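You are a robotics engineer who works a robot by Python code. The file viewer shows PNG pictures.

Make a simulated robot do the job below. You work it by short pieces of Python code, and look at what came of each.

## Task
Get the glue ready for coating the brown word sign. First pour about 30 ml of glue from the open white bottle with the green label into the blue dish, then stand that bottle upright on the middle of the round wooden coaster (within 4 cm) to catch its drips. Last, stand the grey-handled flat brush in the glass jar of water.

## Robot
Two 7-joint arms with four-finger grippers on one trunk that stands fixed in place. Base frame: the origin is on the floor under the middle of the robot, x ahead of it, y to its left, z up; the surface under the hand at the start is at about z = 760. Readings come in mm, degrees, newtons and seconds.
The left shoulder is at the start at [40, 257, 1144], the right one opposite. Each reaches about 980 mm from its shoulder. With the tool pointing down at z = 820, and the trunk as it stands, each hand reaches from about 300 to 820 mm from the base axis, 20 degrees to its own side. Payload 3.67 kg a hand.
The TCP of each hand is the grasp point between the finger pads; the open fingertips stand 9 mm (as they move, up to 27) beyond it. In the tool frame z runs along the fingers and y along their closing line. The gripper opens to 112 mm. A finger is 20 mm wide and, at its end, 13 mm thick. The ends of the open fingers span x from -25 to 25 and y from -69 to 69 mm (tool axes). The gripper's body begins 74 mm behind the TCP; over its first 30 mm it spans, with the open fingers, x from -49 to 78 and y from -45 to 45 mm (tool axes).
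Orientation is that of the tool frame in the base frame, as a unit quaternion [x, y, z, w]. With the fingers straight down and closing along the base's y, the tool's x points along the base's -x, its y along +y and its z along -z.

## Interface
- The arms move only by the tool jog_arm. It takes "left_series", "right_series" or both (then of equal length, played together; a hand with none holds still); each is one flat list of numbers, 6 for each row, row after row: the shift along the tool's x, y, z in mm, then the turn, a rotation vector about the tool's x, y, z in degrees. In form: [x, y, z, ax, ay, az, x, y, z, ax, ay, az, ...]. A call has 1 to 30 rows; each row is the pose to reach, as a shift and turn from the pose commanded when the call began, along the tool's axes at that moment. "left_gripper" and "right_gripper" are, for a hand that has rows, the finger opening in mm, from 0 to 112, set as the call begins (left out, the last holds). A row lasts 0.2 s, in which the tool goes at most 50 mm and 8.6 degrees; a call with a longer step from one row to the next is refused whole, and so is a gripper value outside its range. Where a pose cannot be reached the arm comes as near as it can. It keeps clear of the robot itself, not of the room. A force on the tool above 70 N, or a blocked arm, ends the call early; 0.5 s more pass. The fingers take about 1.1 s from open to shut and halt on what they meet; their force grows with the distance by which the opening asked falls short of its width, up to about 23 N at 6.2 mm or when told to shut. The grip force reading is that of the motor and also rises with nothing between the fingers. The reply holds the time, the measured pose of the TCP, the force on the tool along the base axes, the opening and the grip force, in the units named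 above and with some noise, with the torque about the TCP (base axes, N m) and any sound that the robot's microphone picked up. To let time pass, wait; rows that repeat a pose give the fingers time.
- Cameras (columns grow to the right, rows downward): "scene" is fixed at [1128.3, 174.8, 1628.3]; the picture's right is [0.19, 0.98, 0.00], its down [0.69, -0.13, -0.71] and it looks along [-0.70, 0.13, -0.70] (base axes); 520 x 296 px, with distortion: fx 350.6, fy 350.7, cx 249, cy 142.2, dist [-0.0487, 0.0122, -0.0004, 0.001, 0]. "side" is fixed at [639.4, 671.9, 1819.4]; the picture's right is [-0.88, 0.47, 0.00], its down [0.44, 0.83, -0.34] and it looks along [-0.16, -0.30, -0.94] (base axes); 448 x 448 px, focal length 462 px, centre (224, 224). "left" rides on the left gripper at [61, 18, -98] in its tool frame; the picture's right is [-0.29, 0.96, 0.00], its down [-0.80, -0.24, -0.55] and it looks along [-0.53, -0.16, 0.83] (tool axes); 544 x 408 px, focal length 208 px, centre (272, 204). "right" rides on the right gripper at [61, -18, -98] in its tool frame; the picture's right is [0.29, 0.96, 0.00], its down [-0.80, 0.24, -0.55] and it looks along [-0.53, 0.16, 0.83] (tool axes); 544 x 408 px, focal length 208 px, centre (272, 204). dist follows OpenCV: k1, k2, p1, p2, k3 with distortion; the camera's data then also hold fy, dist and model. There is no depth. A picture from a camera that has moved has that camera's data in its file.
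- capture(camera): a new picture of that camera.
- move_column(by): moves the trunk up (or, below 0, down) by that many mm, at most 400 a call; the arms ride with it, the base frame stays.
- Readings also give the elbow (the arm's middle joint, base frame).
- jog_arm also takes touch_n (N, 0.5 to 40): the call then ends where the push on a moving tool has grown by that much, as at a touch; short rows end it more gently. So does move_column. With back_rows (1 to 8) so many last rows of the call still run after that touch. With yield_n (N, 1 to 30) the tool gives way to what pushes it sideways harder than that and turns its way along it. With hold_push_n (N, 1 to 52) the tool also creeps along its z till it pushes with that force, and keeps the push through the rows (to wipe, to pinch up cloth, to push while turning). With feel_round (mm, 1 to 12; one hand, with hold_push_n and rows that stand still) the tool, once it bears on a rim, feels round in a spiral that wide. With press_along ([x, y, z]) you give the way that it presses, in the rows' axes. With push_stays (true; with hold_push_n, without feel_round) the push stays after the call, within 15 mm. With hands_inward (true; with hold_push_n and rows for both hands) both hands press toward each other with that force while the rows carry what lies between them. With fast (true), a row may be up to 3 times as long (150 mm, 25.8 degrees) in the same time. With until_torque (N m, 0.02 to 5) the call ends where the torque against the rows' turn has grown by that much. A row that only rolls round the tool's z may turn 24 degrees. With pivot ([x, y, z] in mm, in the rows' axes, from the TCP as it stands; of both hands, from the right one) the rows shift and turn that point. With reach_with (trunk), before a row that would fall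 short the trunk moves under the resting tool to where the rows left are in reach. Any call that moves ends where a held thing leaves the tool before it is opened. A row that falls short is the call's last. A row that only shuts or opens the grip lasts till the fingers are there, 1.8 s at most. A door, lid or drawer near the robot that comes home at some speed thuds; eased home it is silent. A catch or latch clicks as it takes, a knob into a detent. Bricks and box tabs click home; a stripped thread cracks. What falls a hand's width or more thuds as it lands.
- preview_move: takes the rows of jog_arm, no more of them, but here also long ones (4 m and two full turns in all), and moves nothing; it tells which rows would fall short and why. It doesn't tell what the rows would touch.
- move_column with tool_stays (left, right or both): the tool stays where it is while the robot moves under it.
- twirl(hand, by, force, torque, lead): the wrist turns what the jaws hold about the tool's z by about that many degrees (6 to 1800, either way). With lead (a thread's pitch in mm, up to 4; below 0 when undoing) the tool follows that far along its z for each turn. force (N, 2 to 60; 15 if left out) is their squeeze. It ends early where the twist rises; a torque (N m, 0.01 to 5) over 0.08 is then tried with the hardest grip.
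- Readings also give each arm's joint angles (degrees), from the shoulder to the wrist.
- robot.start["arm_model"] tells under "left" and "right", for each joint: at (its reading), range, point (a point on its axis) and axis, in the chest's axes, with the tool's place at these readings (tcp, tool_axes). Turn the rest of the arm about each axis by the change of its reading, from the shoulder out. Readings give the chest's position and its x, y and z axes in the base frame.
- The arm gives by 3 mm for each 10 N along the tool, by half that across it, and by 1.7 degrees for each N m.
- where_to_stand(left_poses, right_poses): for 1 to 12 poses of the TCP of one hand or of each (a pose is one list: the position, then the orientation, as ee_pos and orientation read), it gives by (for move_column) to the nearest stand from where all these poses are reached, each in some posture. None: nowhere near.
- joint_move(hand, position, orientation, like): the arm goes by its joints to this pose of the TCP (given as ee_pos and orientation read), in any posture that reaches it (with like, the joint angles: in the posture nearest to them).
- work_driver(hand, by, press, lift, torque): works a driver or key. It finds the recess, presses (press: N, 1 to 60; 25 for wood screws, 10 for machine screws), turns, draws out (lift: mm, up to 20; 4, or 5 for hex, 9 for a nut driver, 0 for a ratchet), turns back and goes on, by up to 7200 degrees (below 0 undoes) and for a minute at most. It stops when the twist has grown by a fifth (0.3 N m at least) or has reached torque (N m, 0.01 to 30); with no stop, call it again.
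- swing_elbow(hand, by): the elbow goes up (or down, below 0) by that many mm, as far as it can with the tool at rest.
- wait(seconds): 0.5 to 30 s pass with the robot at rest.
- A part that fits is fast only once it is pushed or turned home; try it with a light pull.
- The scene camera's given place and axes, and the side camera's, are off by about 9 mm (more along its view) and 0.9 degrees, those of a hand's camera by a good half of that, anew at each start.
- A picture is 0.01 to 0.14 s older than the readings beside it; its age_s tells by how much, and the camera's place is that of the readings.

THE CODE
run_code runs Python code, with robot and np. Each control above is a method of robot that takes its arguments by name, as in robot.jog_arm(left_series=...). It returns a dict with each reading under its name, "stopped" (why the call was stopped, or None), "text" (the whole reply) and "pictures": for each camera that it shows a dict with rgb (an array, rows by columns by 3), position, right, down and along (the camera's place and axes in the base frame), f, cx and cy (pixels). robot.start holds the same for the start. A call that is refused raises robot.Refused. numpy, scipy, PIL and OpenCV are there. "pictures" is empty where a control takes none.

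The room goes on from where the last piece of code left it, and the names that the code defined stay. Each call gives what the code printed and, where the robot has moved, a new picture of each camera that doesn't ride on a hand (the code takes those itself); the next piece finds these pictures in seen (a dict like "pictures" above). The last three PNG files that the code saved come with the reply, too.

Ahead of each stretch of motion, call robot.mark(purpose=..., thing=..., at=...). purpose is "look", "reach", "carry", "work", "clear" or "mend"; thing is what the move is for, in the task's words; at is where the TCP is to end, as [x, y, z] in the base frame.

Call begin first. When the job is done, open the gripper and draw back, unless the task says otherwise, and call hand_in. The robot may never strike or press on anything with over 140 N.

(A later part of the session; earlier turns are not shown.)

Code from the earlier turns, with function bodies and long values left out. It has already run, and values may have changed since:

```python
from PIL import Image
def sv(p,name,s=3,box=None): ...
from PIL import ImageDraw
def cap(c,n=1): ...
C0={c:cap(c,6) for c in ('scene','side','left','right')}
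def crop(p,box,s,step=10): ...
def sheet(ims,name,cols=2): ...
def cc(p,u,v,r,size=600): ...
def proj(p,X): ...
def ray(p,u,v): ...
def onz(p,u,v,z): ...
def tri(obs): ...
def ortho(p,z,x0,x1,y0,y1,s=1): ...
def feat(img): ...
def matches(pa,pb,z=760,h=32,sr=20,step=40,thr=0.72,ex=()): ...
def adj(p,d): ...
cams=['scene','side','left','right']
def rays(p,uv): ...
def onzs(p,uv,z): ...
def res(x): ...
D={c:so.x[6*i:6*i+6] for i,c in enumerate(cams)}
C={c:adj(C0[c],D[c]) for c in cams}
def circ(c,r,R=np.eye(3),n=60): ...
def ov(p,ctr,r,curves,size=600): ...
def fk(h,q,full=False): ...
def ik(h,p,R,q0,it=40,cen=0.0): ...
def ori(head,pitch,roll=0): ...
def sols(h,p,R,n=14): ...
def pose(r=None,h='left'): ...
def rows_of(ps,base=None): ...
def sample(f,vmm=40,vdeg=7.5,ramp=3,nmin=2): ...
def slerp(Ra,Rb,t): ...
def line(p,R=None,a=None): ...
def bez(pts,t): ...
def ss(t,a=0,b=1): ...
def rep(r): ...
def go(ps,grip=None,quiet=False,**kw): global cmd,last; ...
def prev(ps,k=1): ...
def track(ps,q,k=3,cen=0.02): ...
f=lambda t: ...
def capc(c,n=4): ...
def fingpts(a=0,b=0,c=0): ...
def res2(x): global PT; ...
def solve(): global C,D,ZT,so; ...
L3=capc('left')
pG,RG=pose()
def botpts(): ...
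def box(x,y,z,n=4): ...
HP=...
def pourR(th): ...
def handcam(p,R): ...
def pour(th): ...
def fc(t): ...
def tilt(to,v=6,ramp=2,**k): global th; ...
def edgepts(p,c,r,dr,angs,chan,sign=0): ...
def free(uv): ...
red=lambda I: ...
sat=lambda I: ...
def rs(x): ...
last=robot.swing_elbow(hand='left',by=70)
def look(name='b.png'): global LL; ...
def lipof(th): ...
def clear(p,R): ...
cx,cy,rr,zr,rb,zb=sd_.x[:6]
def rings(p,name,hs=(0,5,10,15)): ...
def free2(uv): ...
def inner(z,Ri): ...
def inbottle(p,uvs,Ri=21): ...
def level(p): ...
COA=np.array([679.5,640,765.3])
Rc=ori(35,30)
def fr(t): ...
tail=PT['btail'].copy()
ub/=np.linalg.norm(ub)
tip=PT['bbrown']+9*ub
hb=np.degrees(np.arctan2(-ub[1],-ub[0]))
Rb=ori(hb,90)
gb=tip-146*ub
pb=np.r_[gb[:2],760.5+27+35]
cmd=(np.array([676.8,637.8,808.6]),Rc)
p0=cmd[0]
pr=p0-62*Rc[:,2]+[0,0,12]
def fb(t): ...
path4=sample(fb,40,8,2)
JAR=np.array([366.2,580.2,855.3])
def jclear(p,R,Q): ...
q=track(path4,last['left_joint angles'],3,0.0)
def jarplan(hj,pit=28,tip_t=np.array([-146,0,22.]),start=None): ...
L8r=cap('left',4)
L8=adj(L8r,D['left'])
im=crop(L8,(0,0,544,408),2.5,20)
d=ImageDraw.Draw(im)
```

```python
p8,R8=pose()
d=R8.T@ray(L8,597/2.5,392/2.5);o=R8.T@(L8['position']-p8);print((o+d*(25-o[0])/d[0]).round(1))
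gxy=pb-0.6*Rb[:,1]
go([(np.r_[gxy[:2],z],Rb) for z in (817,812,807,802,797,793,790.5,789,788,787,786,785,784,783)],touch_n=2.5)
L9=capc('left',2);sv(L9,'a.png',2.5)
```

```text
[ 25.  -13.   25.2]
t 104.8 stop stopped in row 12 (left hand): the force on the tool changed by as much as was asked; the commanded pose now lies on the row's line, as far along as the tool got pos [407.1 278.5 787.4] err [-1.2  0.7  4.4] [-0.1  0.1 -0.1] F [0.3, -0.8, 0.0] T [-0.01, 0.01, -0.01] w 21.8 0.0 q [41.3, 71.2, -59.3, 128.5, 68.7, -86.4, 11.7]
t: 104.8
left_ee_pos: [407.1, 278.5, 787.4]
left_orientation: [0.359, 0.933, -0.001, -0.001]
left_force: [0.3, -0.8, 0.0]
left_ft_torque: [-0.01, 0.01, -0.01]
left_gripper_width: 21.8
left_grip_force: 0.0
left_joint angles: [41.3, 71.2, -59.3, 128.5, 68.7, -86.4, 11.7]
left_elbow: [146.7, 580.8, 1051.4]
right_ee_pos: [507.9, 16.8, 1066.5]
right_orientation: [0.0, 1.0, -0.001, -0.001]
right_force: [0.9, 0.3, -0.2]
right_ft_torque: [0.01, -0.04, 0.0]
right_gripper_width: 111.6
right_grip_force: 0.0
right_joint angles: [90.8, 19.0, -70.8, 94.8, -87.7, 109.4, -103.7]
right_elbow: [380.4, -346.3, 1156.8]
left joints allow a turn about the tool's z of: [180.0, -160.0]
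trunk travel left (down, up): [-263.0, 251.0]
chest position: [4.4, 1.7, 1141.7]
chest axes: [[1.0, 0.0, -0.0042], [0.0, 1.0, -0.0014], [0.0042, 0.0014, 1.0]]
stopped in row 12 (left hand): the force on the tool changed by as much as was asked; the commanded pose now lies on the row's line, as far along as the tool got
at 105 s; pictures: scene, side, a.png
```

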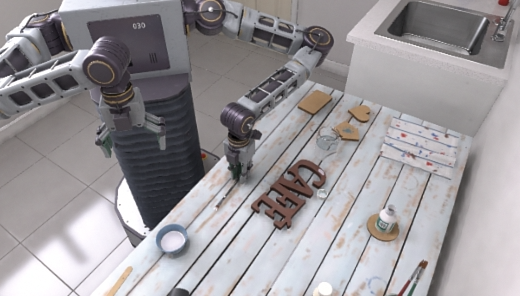

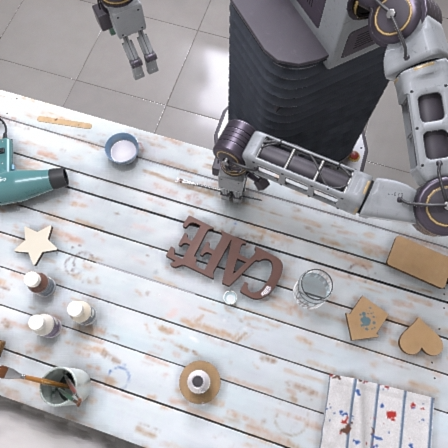

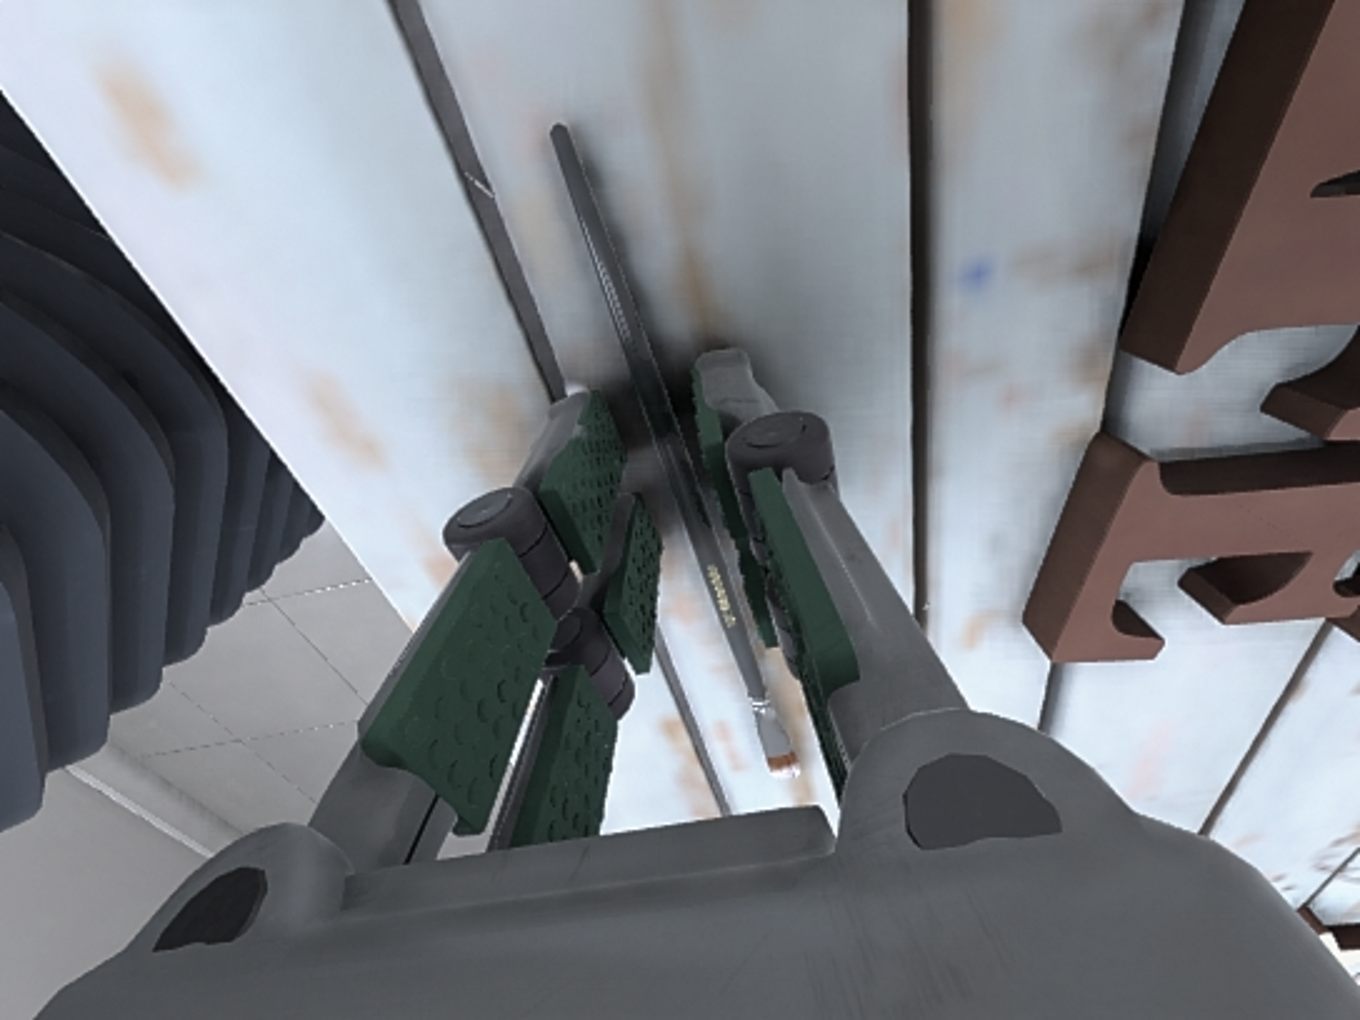

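```python
cmd=(np.r_[407.5,278.2,787.5],Rb);pgb=cmd[0]-[0,0,1.0]
go([(cmd[0],Rb),(cmd[0]-[0,0,.6],Rb),(pgb,Rb)],grip=0)
L10=capc('left',2);pB,RB=pose()
crop(L10,(150,20,400,340),4,20).save('a.png')
```

```text
t 105.8 stop None pos [407.5 277.8 787.9] err [ 0.  -0.4  1.4] [-0.1  0.1 -0.1] F [-1.3, -0.6, 1.4] T [-0.02, -0.01, -0.01] w 7.7 23.0 q [41.3, 71.1, -59.3, 128.4, 68.7, -86.3, 11.6]
at 106 s; pictures: scene, side, a.png
```

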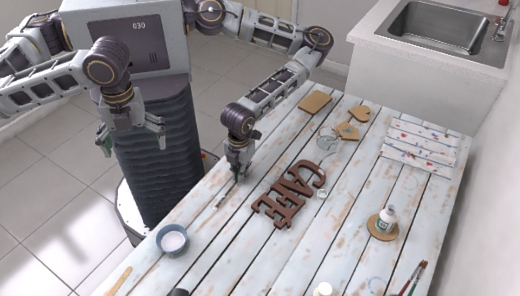

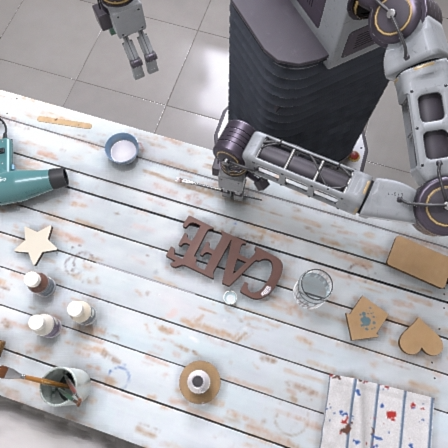

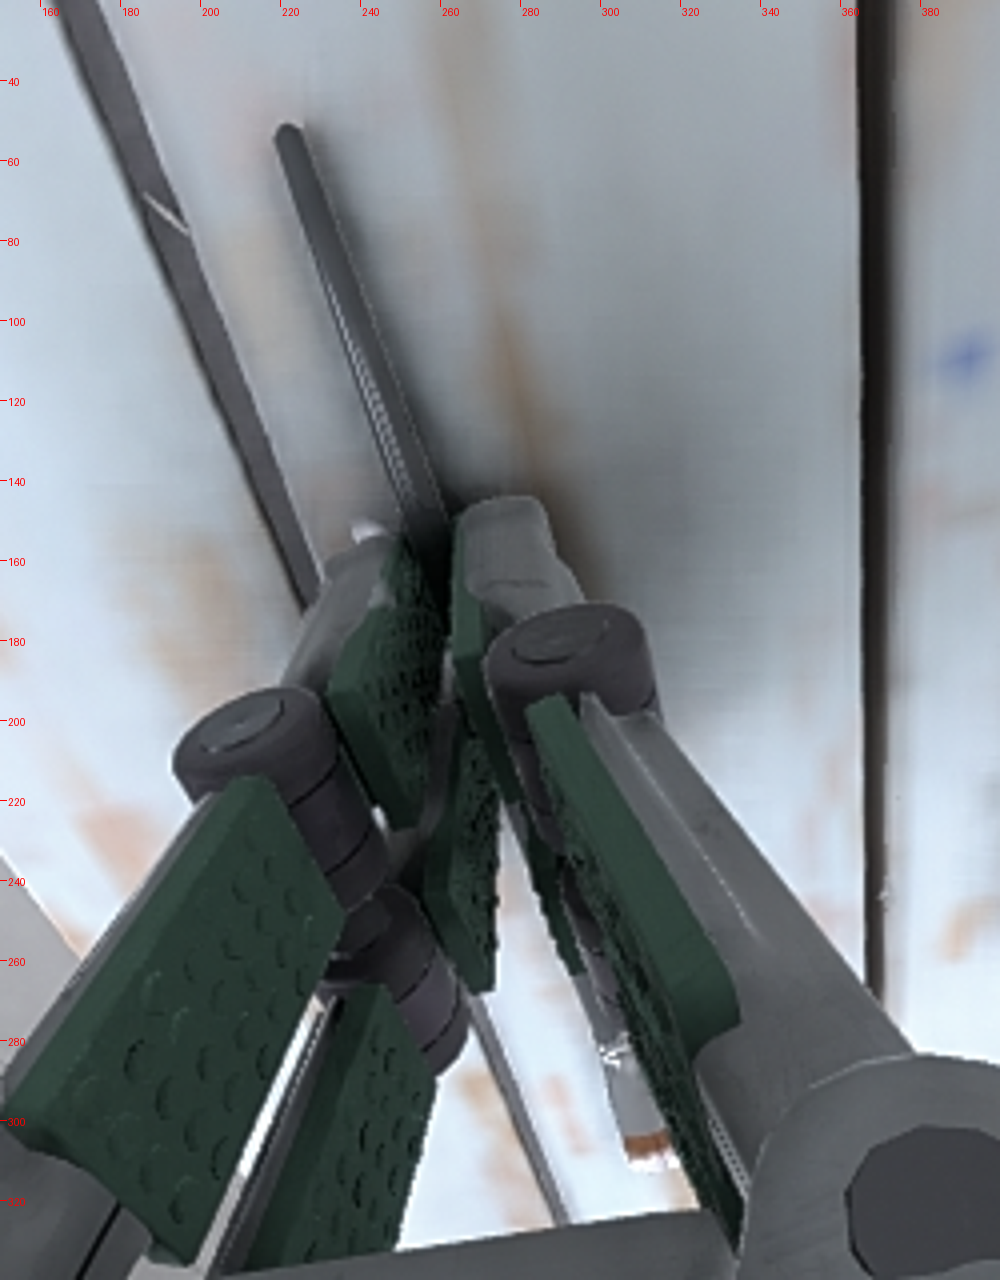

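```python
tip_t=RB.T@(tip-pB);print(tip_t)
HJ=65;p5,pj,Rj=jarplan(HJ,28,tip_t,cmd)
BR=np.array([tip_t+[s,0,0] for s in range(0,221,10)])
c1=[jclear(p,R,BR) for p,R in p5];c2=[jclear(p,R,HP) for p,R in p5];zz=[round((p+R@tip_t)[2]) for p,R in p5];print(c1,c2,zz)
pv=robot.preview_move(left_series=rows_of(p5+[(pj,Rj)]))['text'];print(pv)
assert 'every row' in pv and min(c1)>=12 and min(c2)>30
robot.mark(purpose='carry',thing='grey-handled flat brush, into the glass jar of water',at=[float(v) for v in pj.round()])
go(p5)
L11=capc('left',3);p,R=pose()
im=crop(L11,(130,20,450,400),3.3,20);d=ImageDraw.Draw(im)
for a in (proj(L11,np.vstack([circ(JAR,34),p+BR[[0,-1]]@R.T]))-[130,20])*3.3: d.ellipse([a[0]-1.5,a[1]-1.5,a[0]+1.5,a[1]+1.5],fill='red')
im.save('a.png')
sheet([ov(capc(c,3),JAR+[0,0,40],50,[circ(JAR,34,n=20),p+BR[[0,5,-1]]@R.T],800) for c in ('scene','side')],'b.png')
```

```text
[-146.59449514    1.43609778   23.05405615]
[214, 212, 202, 183, 166, 152, 141, 132, 128, 126, 128, 132, 138, 139, 129, 108, 80, 48, 21, 21, 22, 22] [179, 179, 177, 174, 176, 181, 185, 177, 164, 150, 138, 128, 120, 116, 107, 100, 105, 116, 124, 128, 131, 132] [772, 789, 813, 834, 842, 847, 850, 852, 853, 853, 853, 853, 853, 854, 855, 859, 864, 870, 875, 877, 878, 878]
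every row is in reach
t 111.2 stop None pos [ 388.7  630.1 1017.5] err [-0.1 -1.9 -0.8] [-0.2 -0.   0.1] F [-0.4, 0.1, 1.0] T [-0.02, 0.01, 0.02] w 7.7 22.6 q [53.9, 117.0, -64.2, 138.8, 32.0, -82.1, -75.4]
at 111 s; pictures: scene, side, a.png, b.png
```

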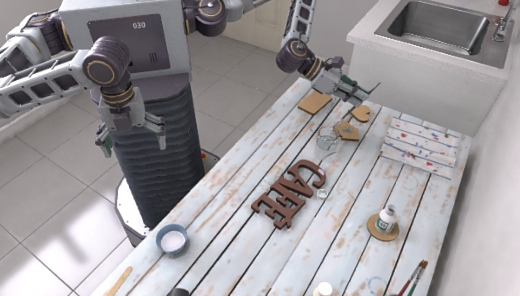

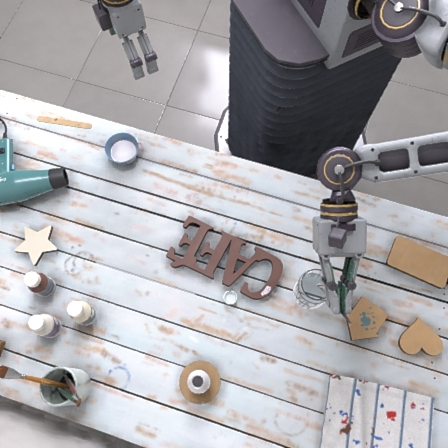

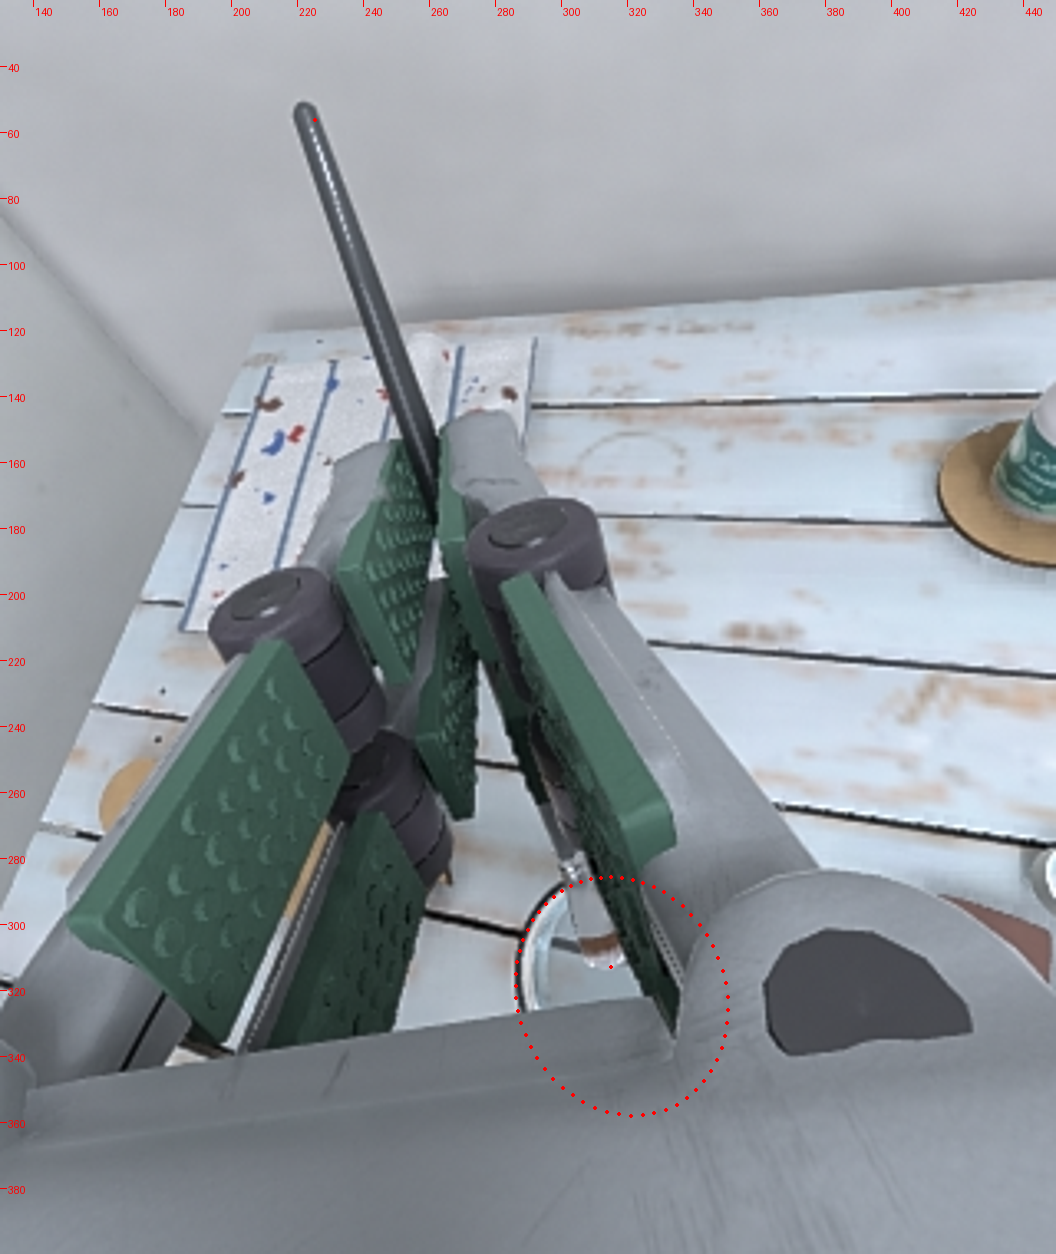

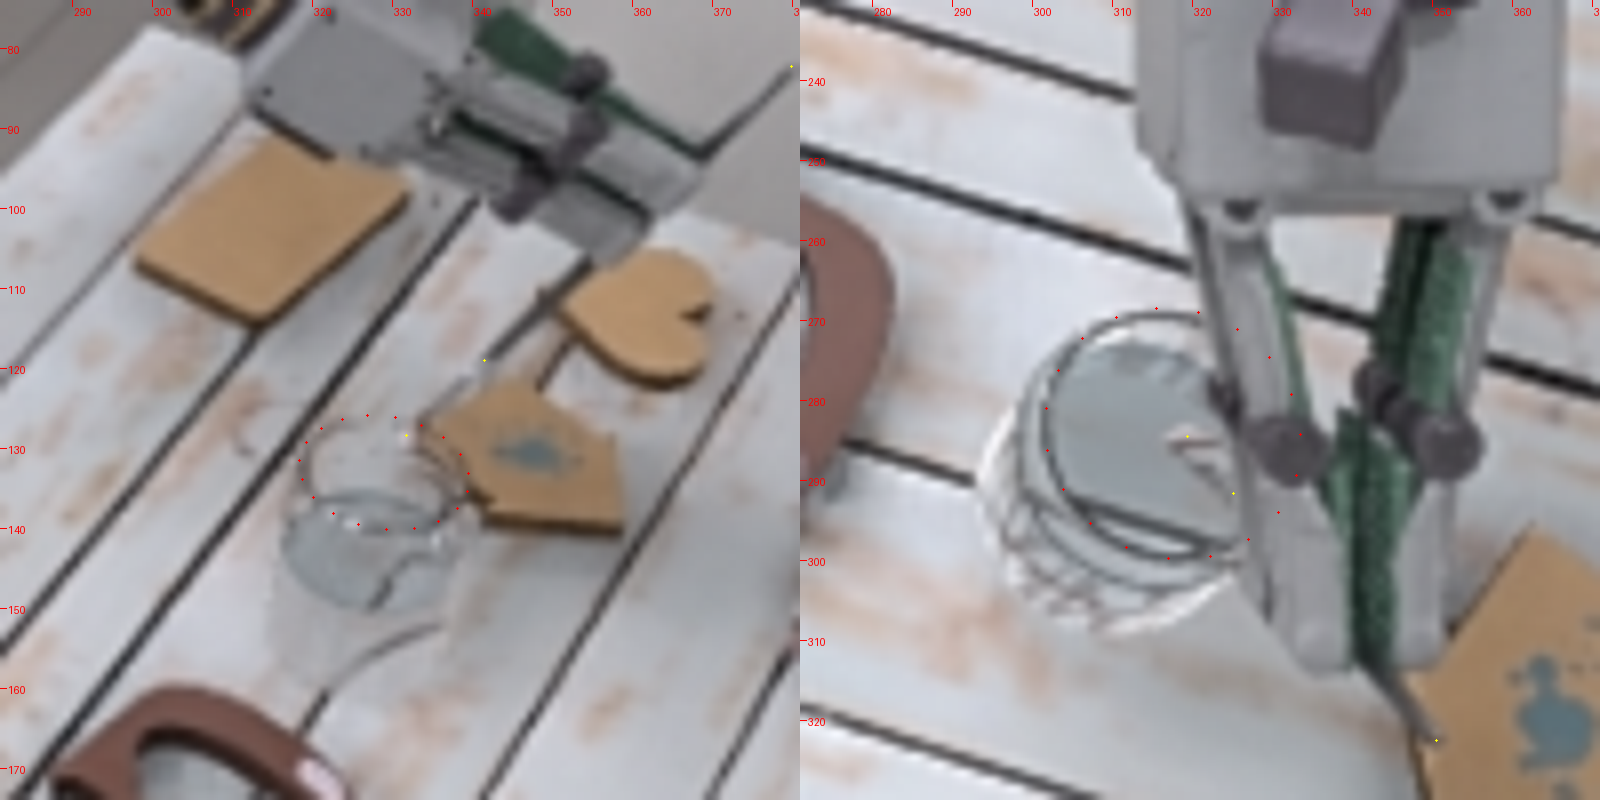

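```python
a=np.array([np.cos(np.radians(HJ)),np.sin(np.radians(HJ)),0])
go(sample(line(pj+[0,0,14]+2*a,Rj),22,ramp=2))
if not last['stopped']: go([(pj+[0,0,z]+a*min(2,max(0,z/5)),Rj) for z in (11,8,6,4.5,3,1.5,0,-1)],touch_n=1.5)
def jarlook():
    L=capc('left',3);p,R=pose()
    im=crop(L,(130,20,450,400),3.3,20);d=ImageDraw.Draw(im)
    for a_ in (proj(L,np.vstack([circ(JAR,34),p+BR[[0,-1]]@R.T]))-[130,20])*3.3: d.ellipse([a_[0]-1.5,a_[1]-1.5,a_[0]+1.5,a_[1]+1.5],fill='red')
    im.save('a.png');print('tip',(p+R@tip_t).round(1))
    sheet([ov(capc(c,3),JAR,50,[circ(JAR,34,n=20),p+BR[[0,5,-1]]@R.T],800) for c in ('scene','side')],'b.png')
jarlook()
```

```text
t 113.0 stop None pos [376.6 604.3 920.7] err [ 0.1 -1.4  0.4] [-0.2 -0.   0.1] F [-1.0, 0.1, 0.5] T [0.0, -0.01, 0.03] w 7.7 22.8 q [46.5, 110.1, -73.8, 139.6, 18.2, -85.0, -61.9]
t 114.8 stop stopped in row 6 (left hand): the force on the tool changed by as much as was asked; the commanded pose now lies on the row's line, as far along as the tool got pos [376.2 602.6 907.9] err [ 0.5 -1.3  2.6] [-0.2 -0.1  0. ] F [0.2, 0.4, -1.2] T [-0.04, -0.01, 0.02] w 7.7 22.2 q [45.6, 109.0, -74.5, 138.9, 16.9, -85.0, -60.7]
t: 114.8
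left_ee_pos: [376.2, 602.6, 907.9]
left_orientation: [0.723, 0.462, 0.434, -0.275]
left_force: [0.2, 0.4, -1.2]
left_ft_torque: [-0.04, -0.01, 0.02]
left_gripper_width: 7.7
left_grip_force: 22.2
left_joint angles: [45.6, 109.0, -74.5, 138.9, 16.9, -85.0, -60.7]
left_elbow: [-16.6, 598.9, 1206.7]
right_ee_pos: [507.9, 16.7, 1066.5]
right_orientation: [0.0, 1.0, -0.001, -0.001]
right_force: [0.4, 0.7, 0.6]
right_ft_torque: [-0.03, -0.01, 0.0]
right_gripper_width: 111.6
right_grip_force: 0.0
right_joint angles: [90.7, 19.0, -70.8, 94.7, -87.7, 109.4, -103.9]
right_elbow: [381.3, -342.2, 1158.4]
left joints allow a turn about the tool's z of: [150.0, -270.0]
trunk travel left (down, up): [-263.0, 251.0]
chest position: [5.3, 1.6, 1141.7]
chest axes: [[1.0, 0.0, -0.0036], [0.0, 1.0, -0.0019], [0.0036, 0.0019, 1.0]]
stopped in row 6 (left hand): the force on the tool changed by as much as was asked; the commanded pose now lies on the row's line, as far along as the tool got
tip [357.3 557.5 767.8]
at 115 s; pictures: scene, side, a.png, b.png
```

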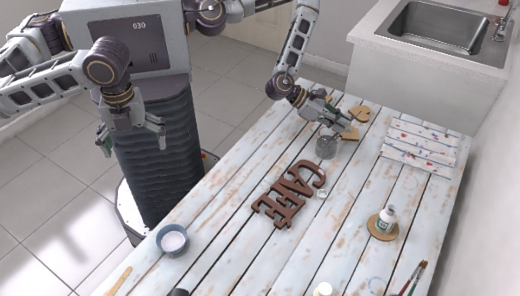

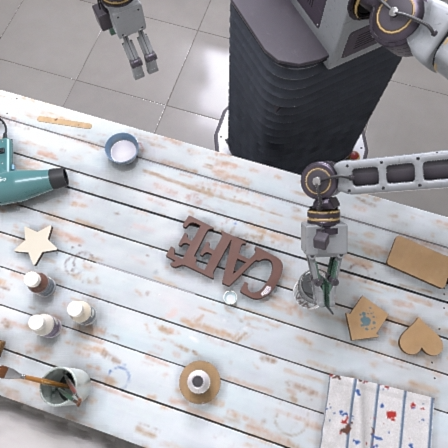

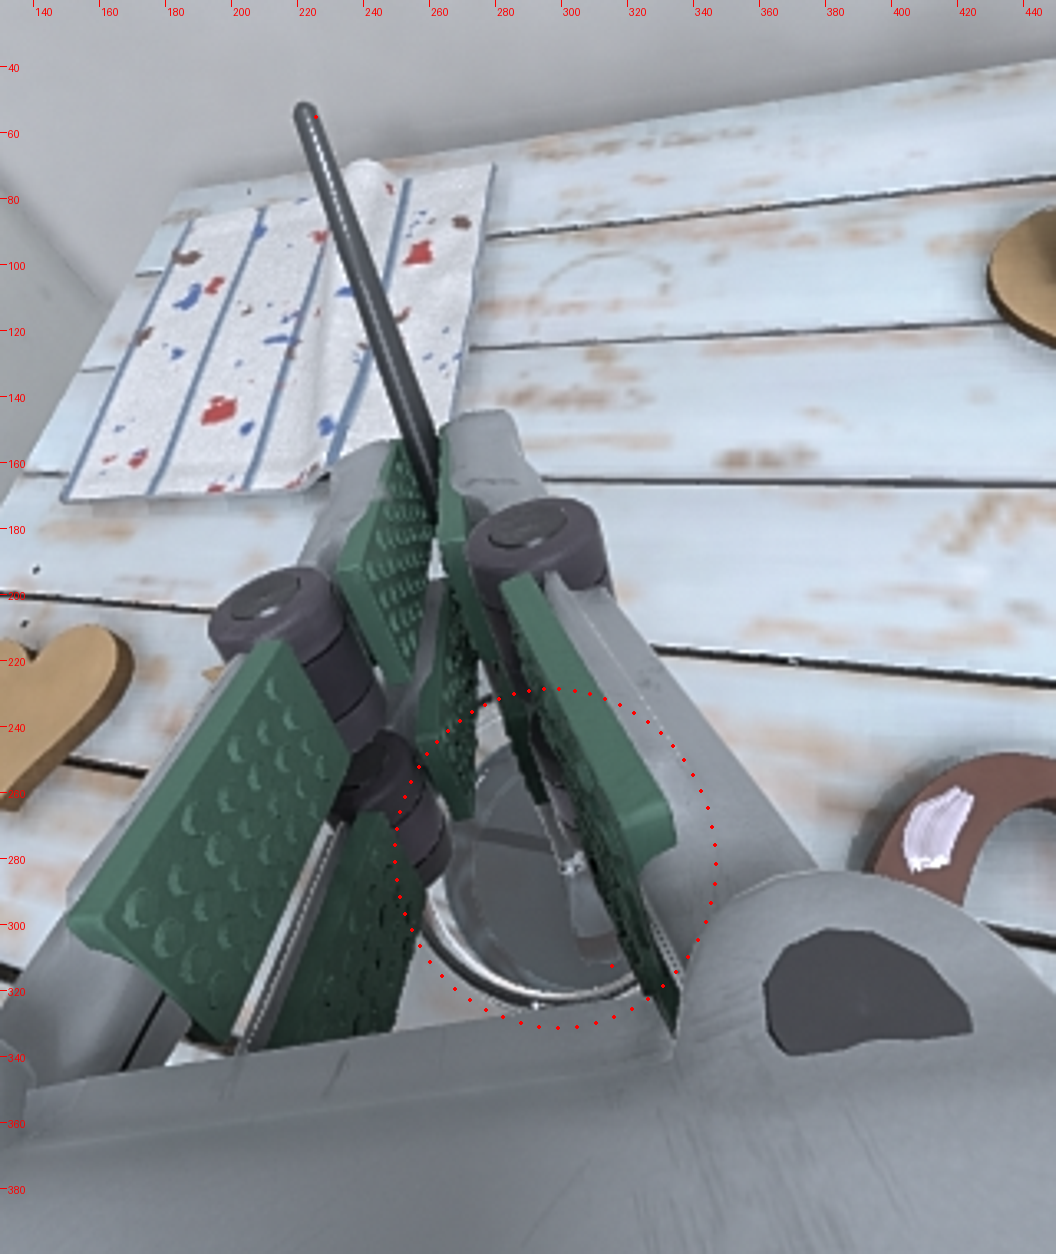

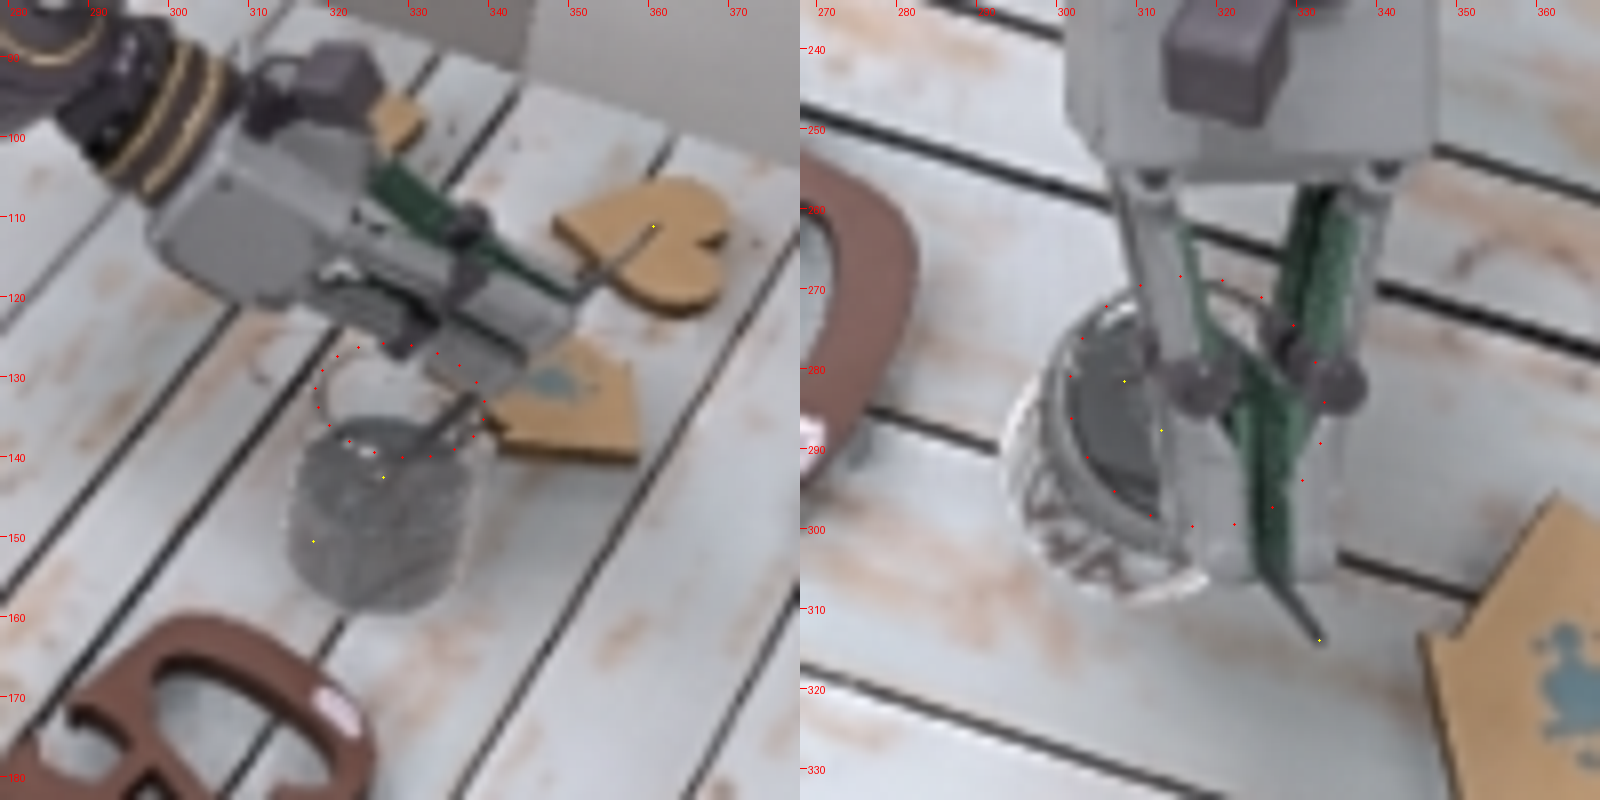

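```python
cmd=(pose()[0],Rj);p0=cmd[0];pf=np.array([425,565,1040.])
path6=[cmd]*2+sample(lambda t:(bez([p0,p0-22*Rj[:,2]+[0,0,30],p0+[10,-25,80],pf],t),slerp(Rj,ori(58,38),ss(t,.25,1))),25,ramp=3)
pv=robot.preview_move(left_series=rows_of(path6))['text'];print(pv);assert 'every row' in pv
robot.mark(purpose='clear',thing='grey-handled flat brush in the glass jar',at=[float(v) for v in pf])
go(path6,grip=44);print([l for l in last['text'].split('\n') if 'sound' in l or 'heard' in l])
w=robot.wait(seconds=1.5)
F={c:capc(c,4) for c in cams}
sv(F['scene'],'a.png',3)
sheet([ov(F['scene'],JAR,50,[circ(JAR,34,n=20)]),ov(F['side'],COA,30,[circ(COA,45,n=20),circ(COA+[0,0,91],12,n=12)]),ov(F['right'],[606,50,780],40,[circ([606.5,51,zb+10.3],32.2,n=20)]),crop(F['left'],(100,60,448,408),600/348,40)],'b.png')
sheet([Image.fromarray(C0['side']['rgb']).resize((896,896),Image.BICUBIC),Image.fromarray(F['side']['rgb']).resize((896,896),Image.BICUBIC)],'c.png')
```

```text
every row is in reach
t 118.0 stop None pos [ 425.4  565.7 1041. ] err [0.4 0.7 1. ] [0.1 0.1 0.1] F [-0.3, 0.2, -0.4] T [0.02, 0.01, 0.01] w 43.6 0.0 q [57.8, 109.4, -54.8, 138.1, 47.8, -86.7, -86.5]
[]
at 120 s; pictures: scene, side, a.png, b.png, c.png
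```

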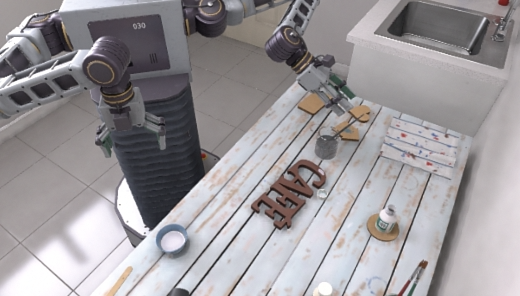

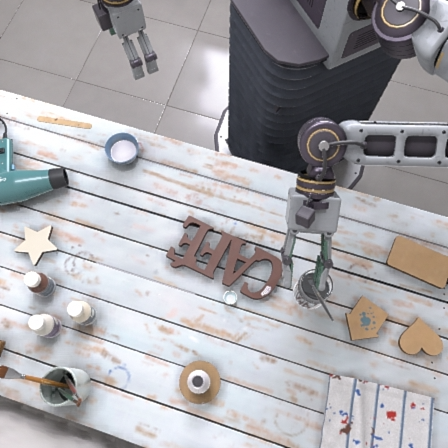

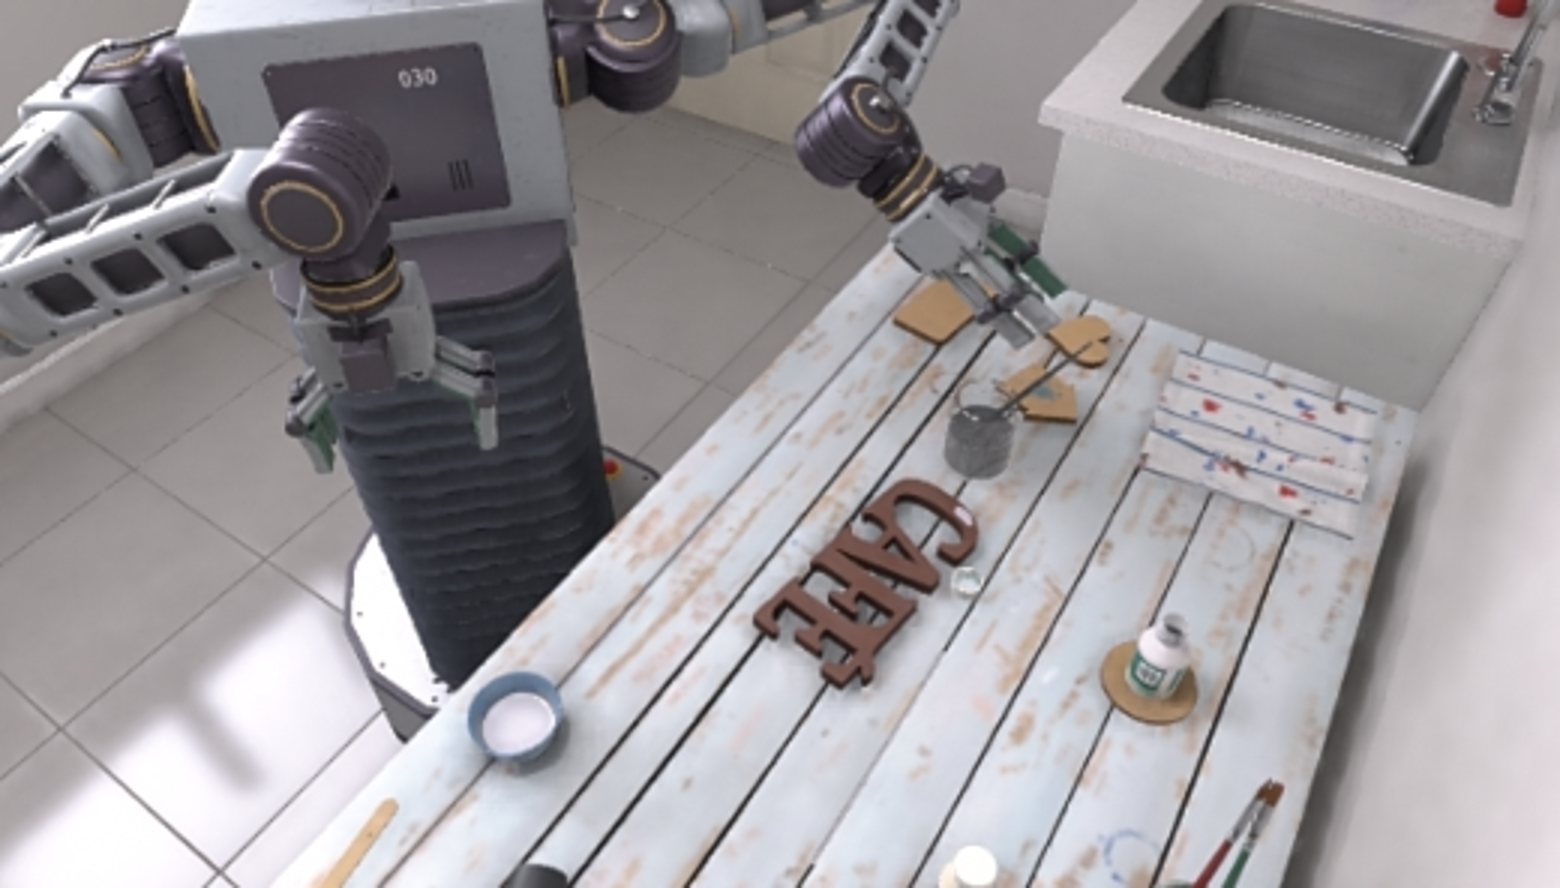

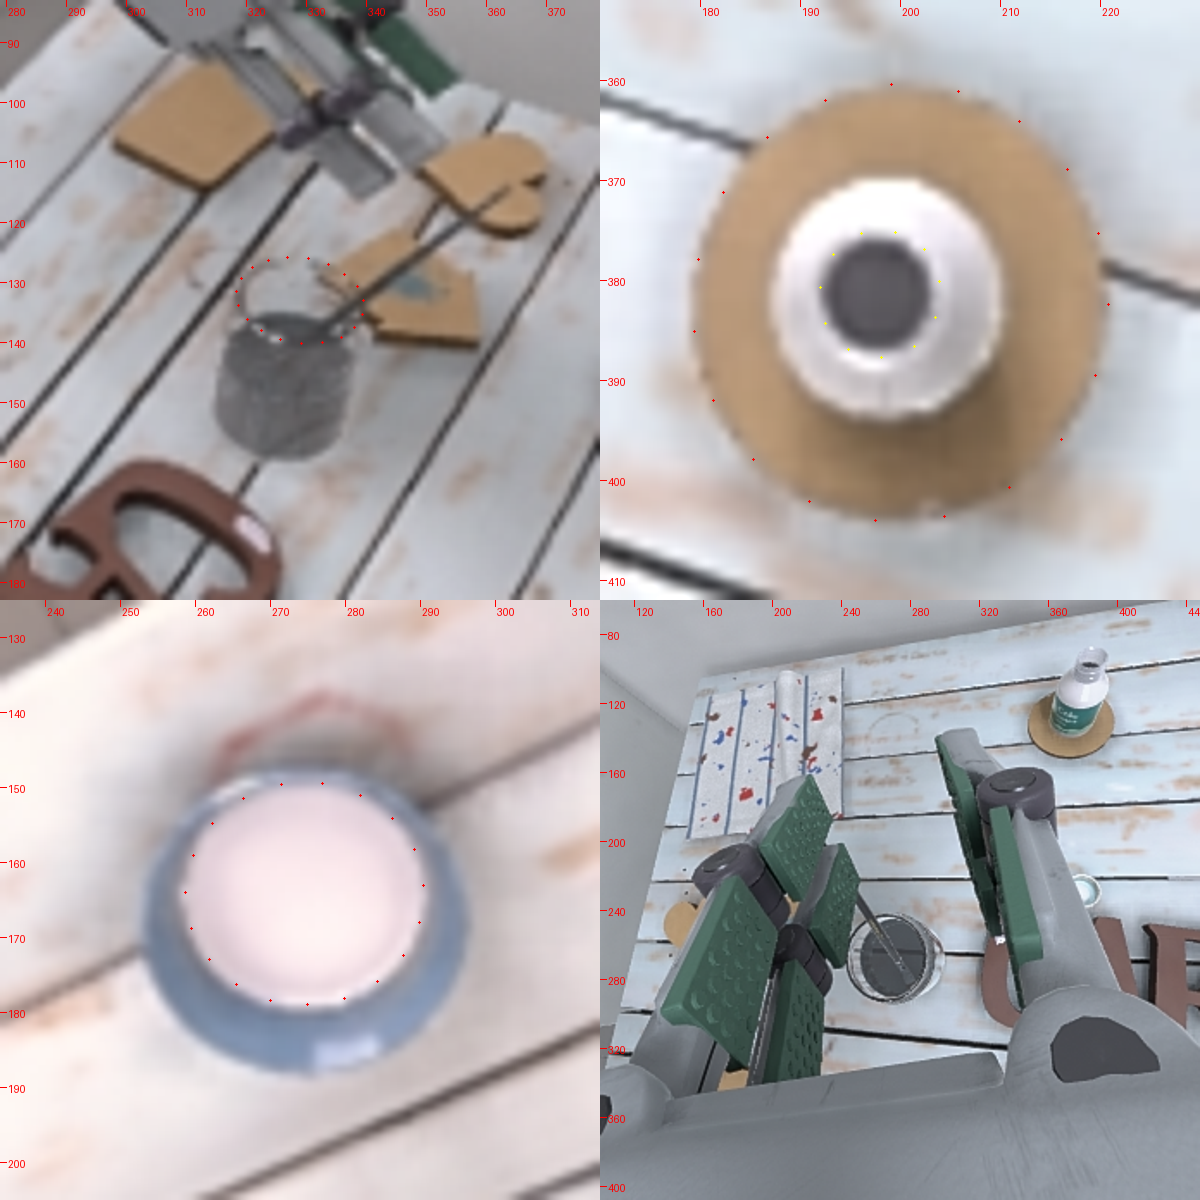

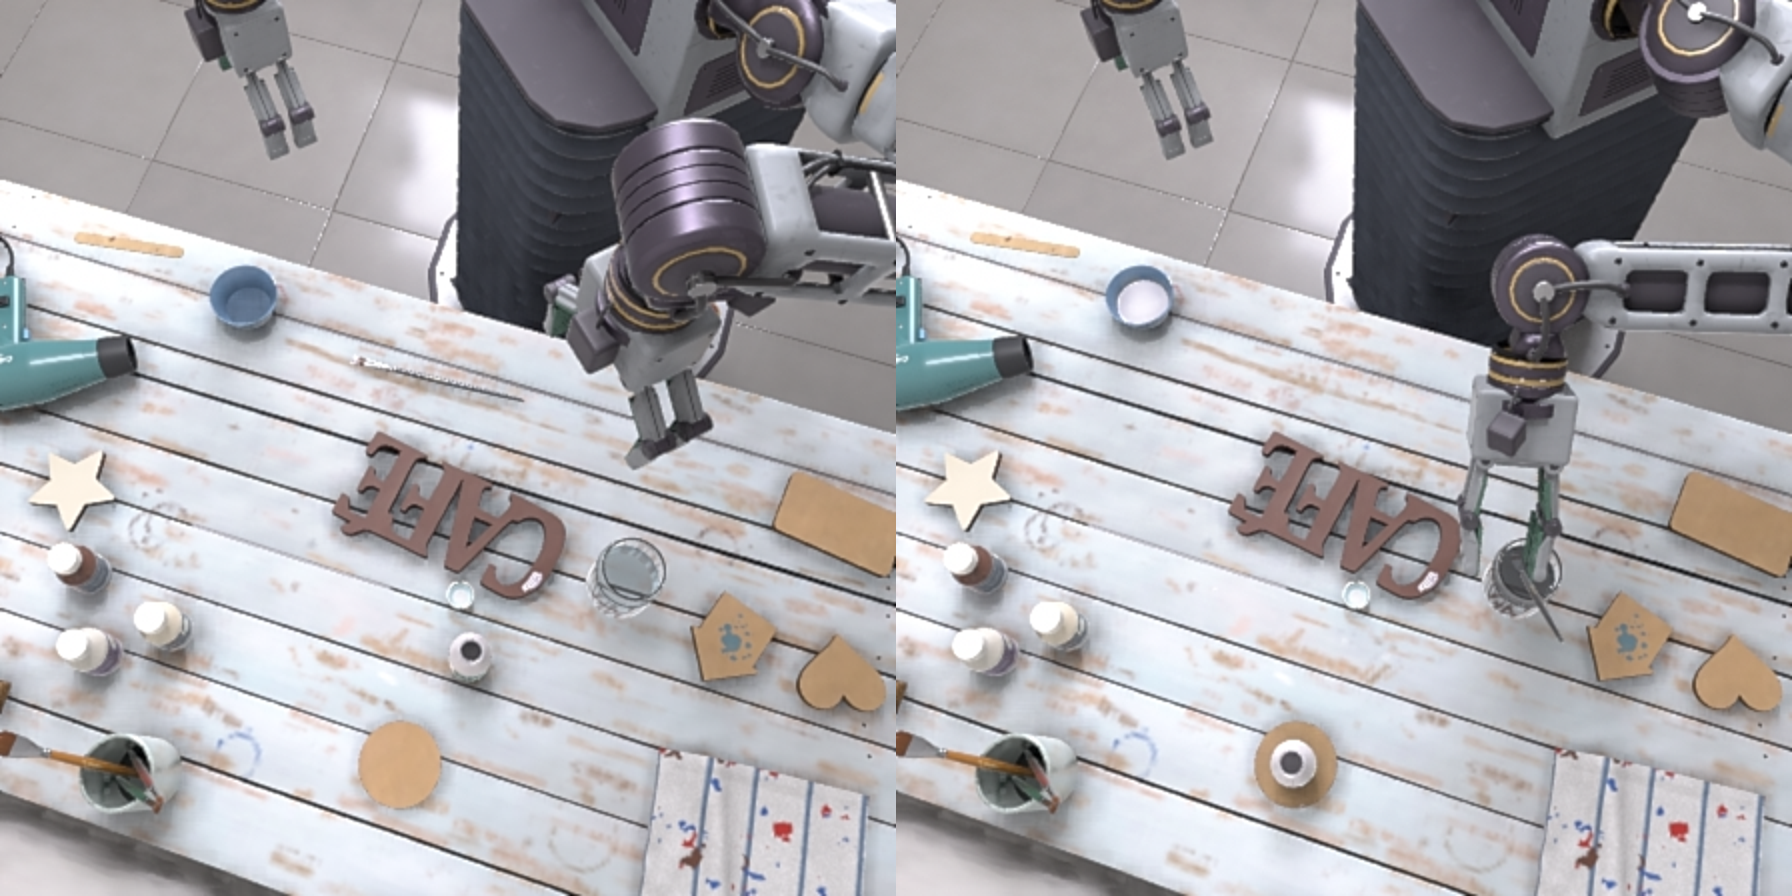

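```python
sp=onz(F['side'],203.3,402.5,765);print(sp)
sheet([ov(C['side'],sp,16,[],400),ov(C['scene'],sp,16,[],400),ov(L3,sp,24,[],400),ov(F['side'],sp,16,[],400),ov(F['scene'],sp,16,[],400),ov(F['left'],sp,24,[],400)],'a.png',3)
print(tri([(F['scene'],363.7,114.2),(F['side'],332.3,319.8)]),pose()[0])
```

```text
[691.78941622 680.42867707 765.        ]
(array([405.1213446 , 660.75611769, 952.81922457]), [array([-0.2, -0.1]), array([-0.1,  0.3])]) [ 425.4  565.7 1041. ]
at 120 s; pictures: a.png
```

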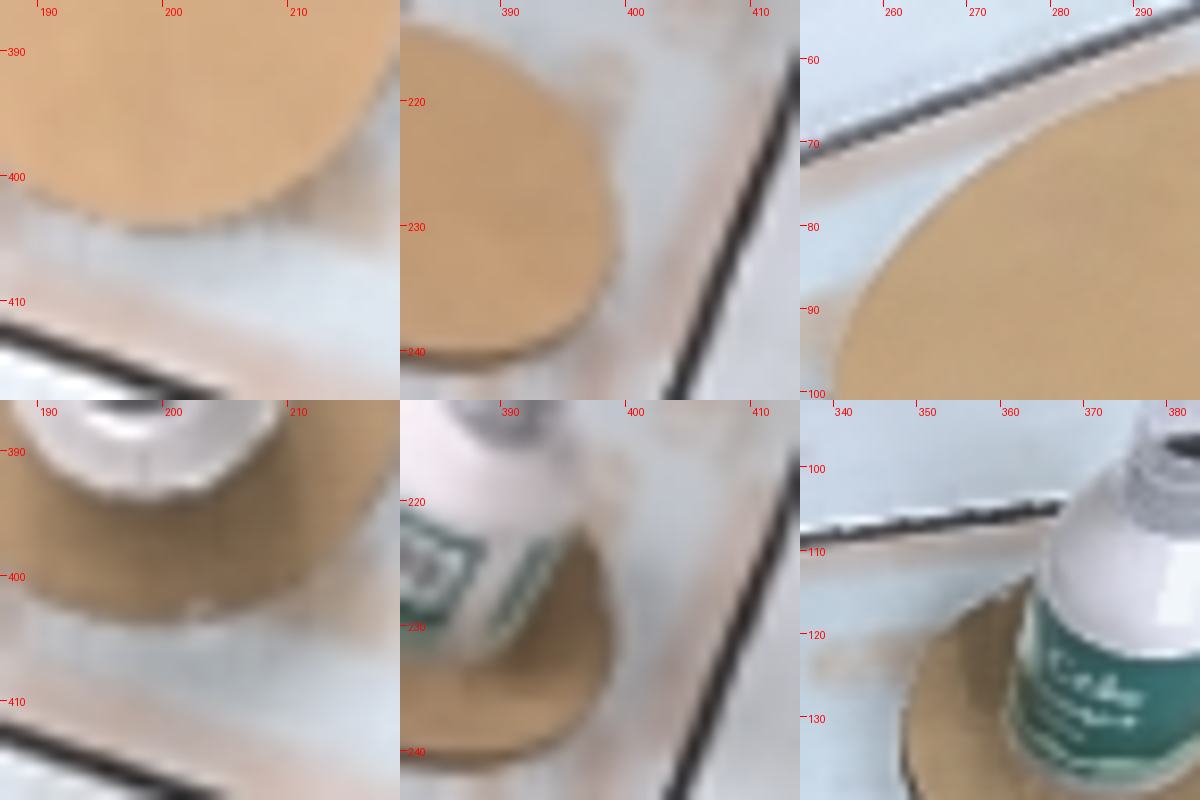

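Request:
hand_in()

```text
Handed in.
```

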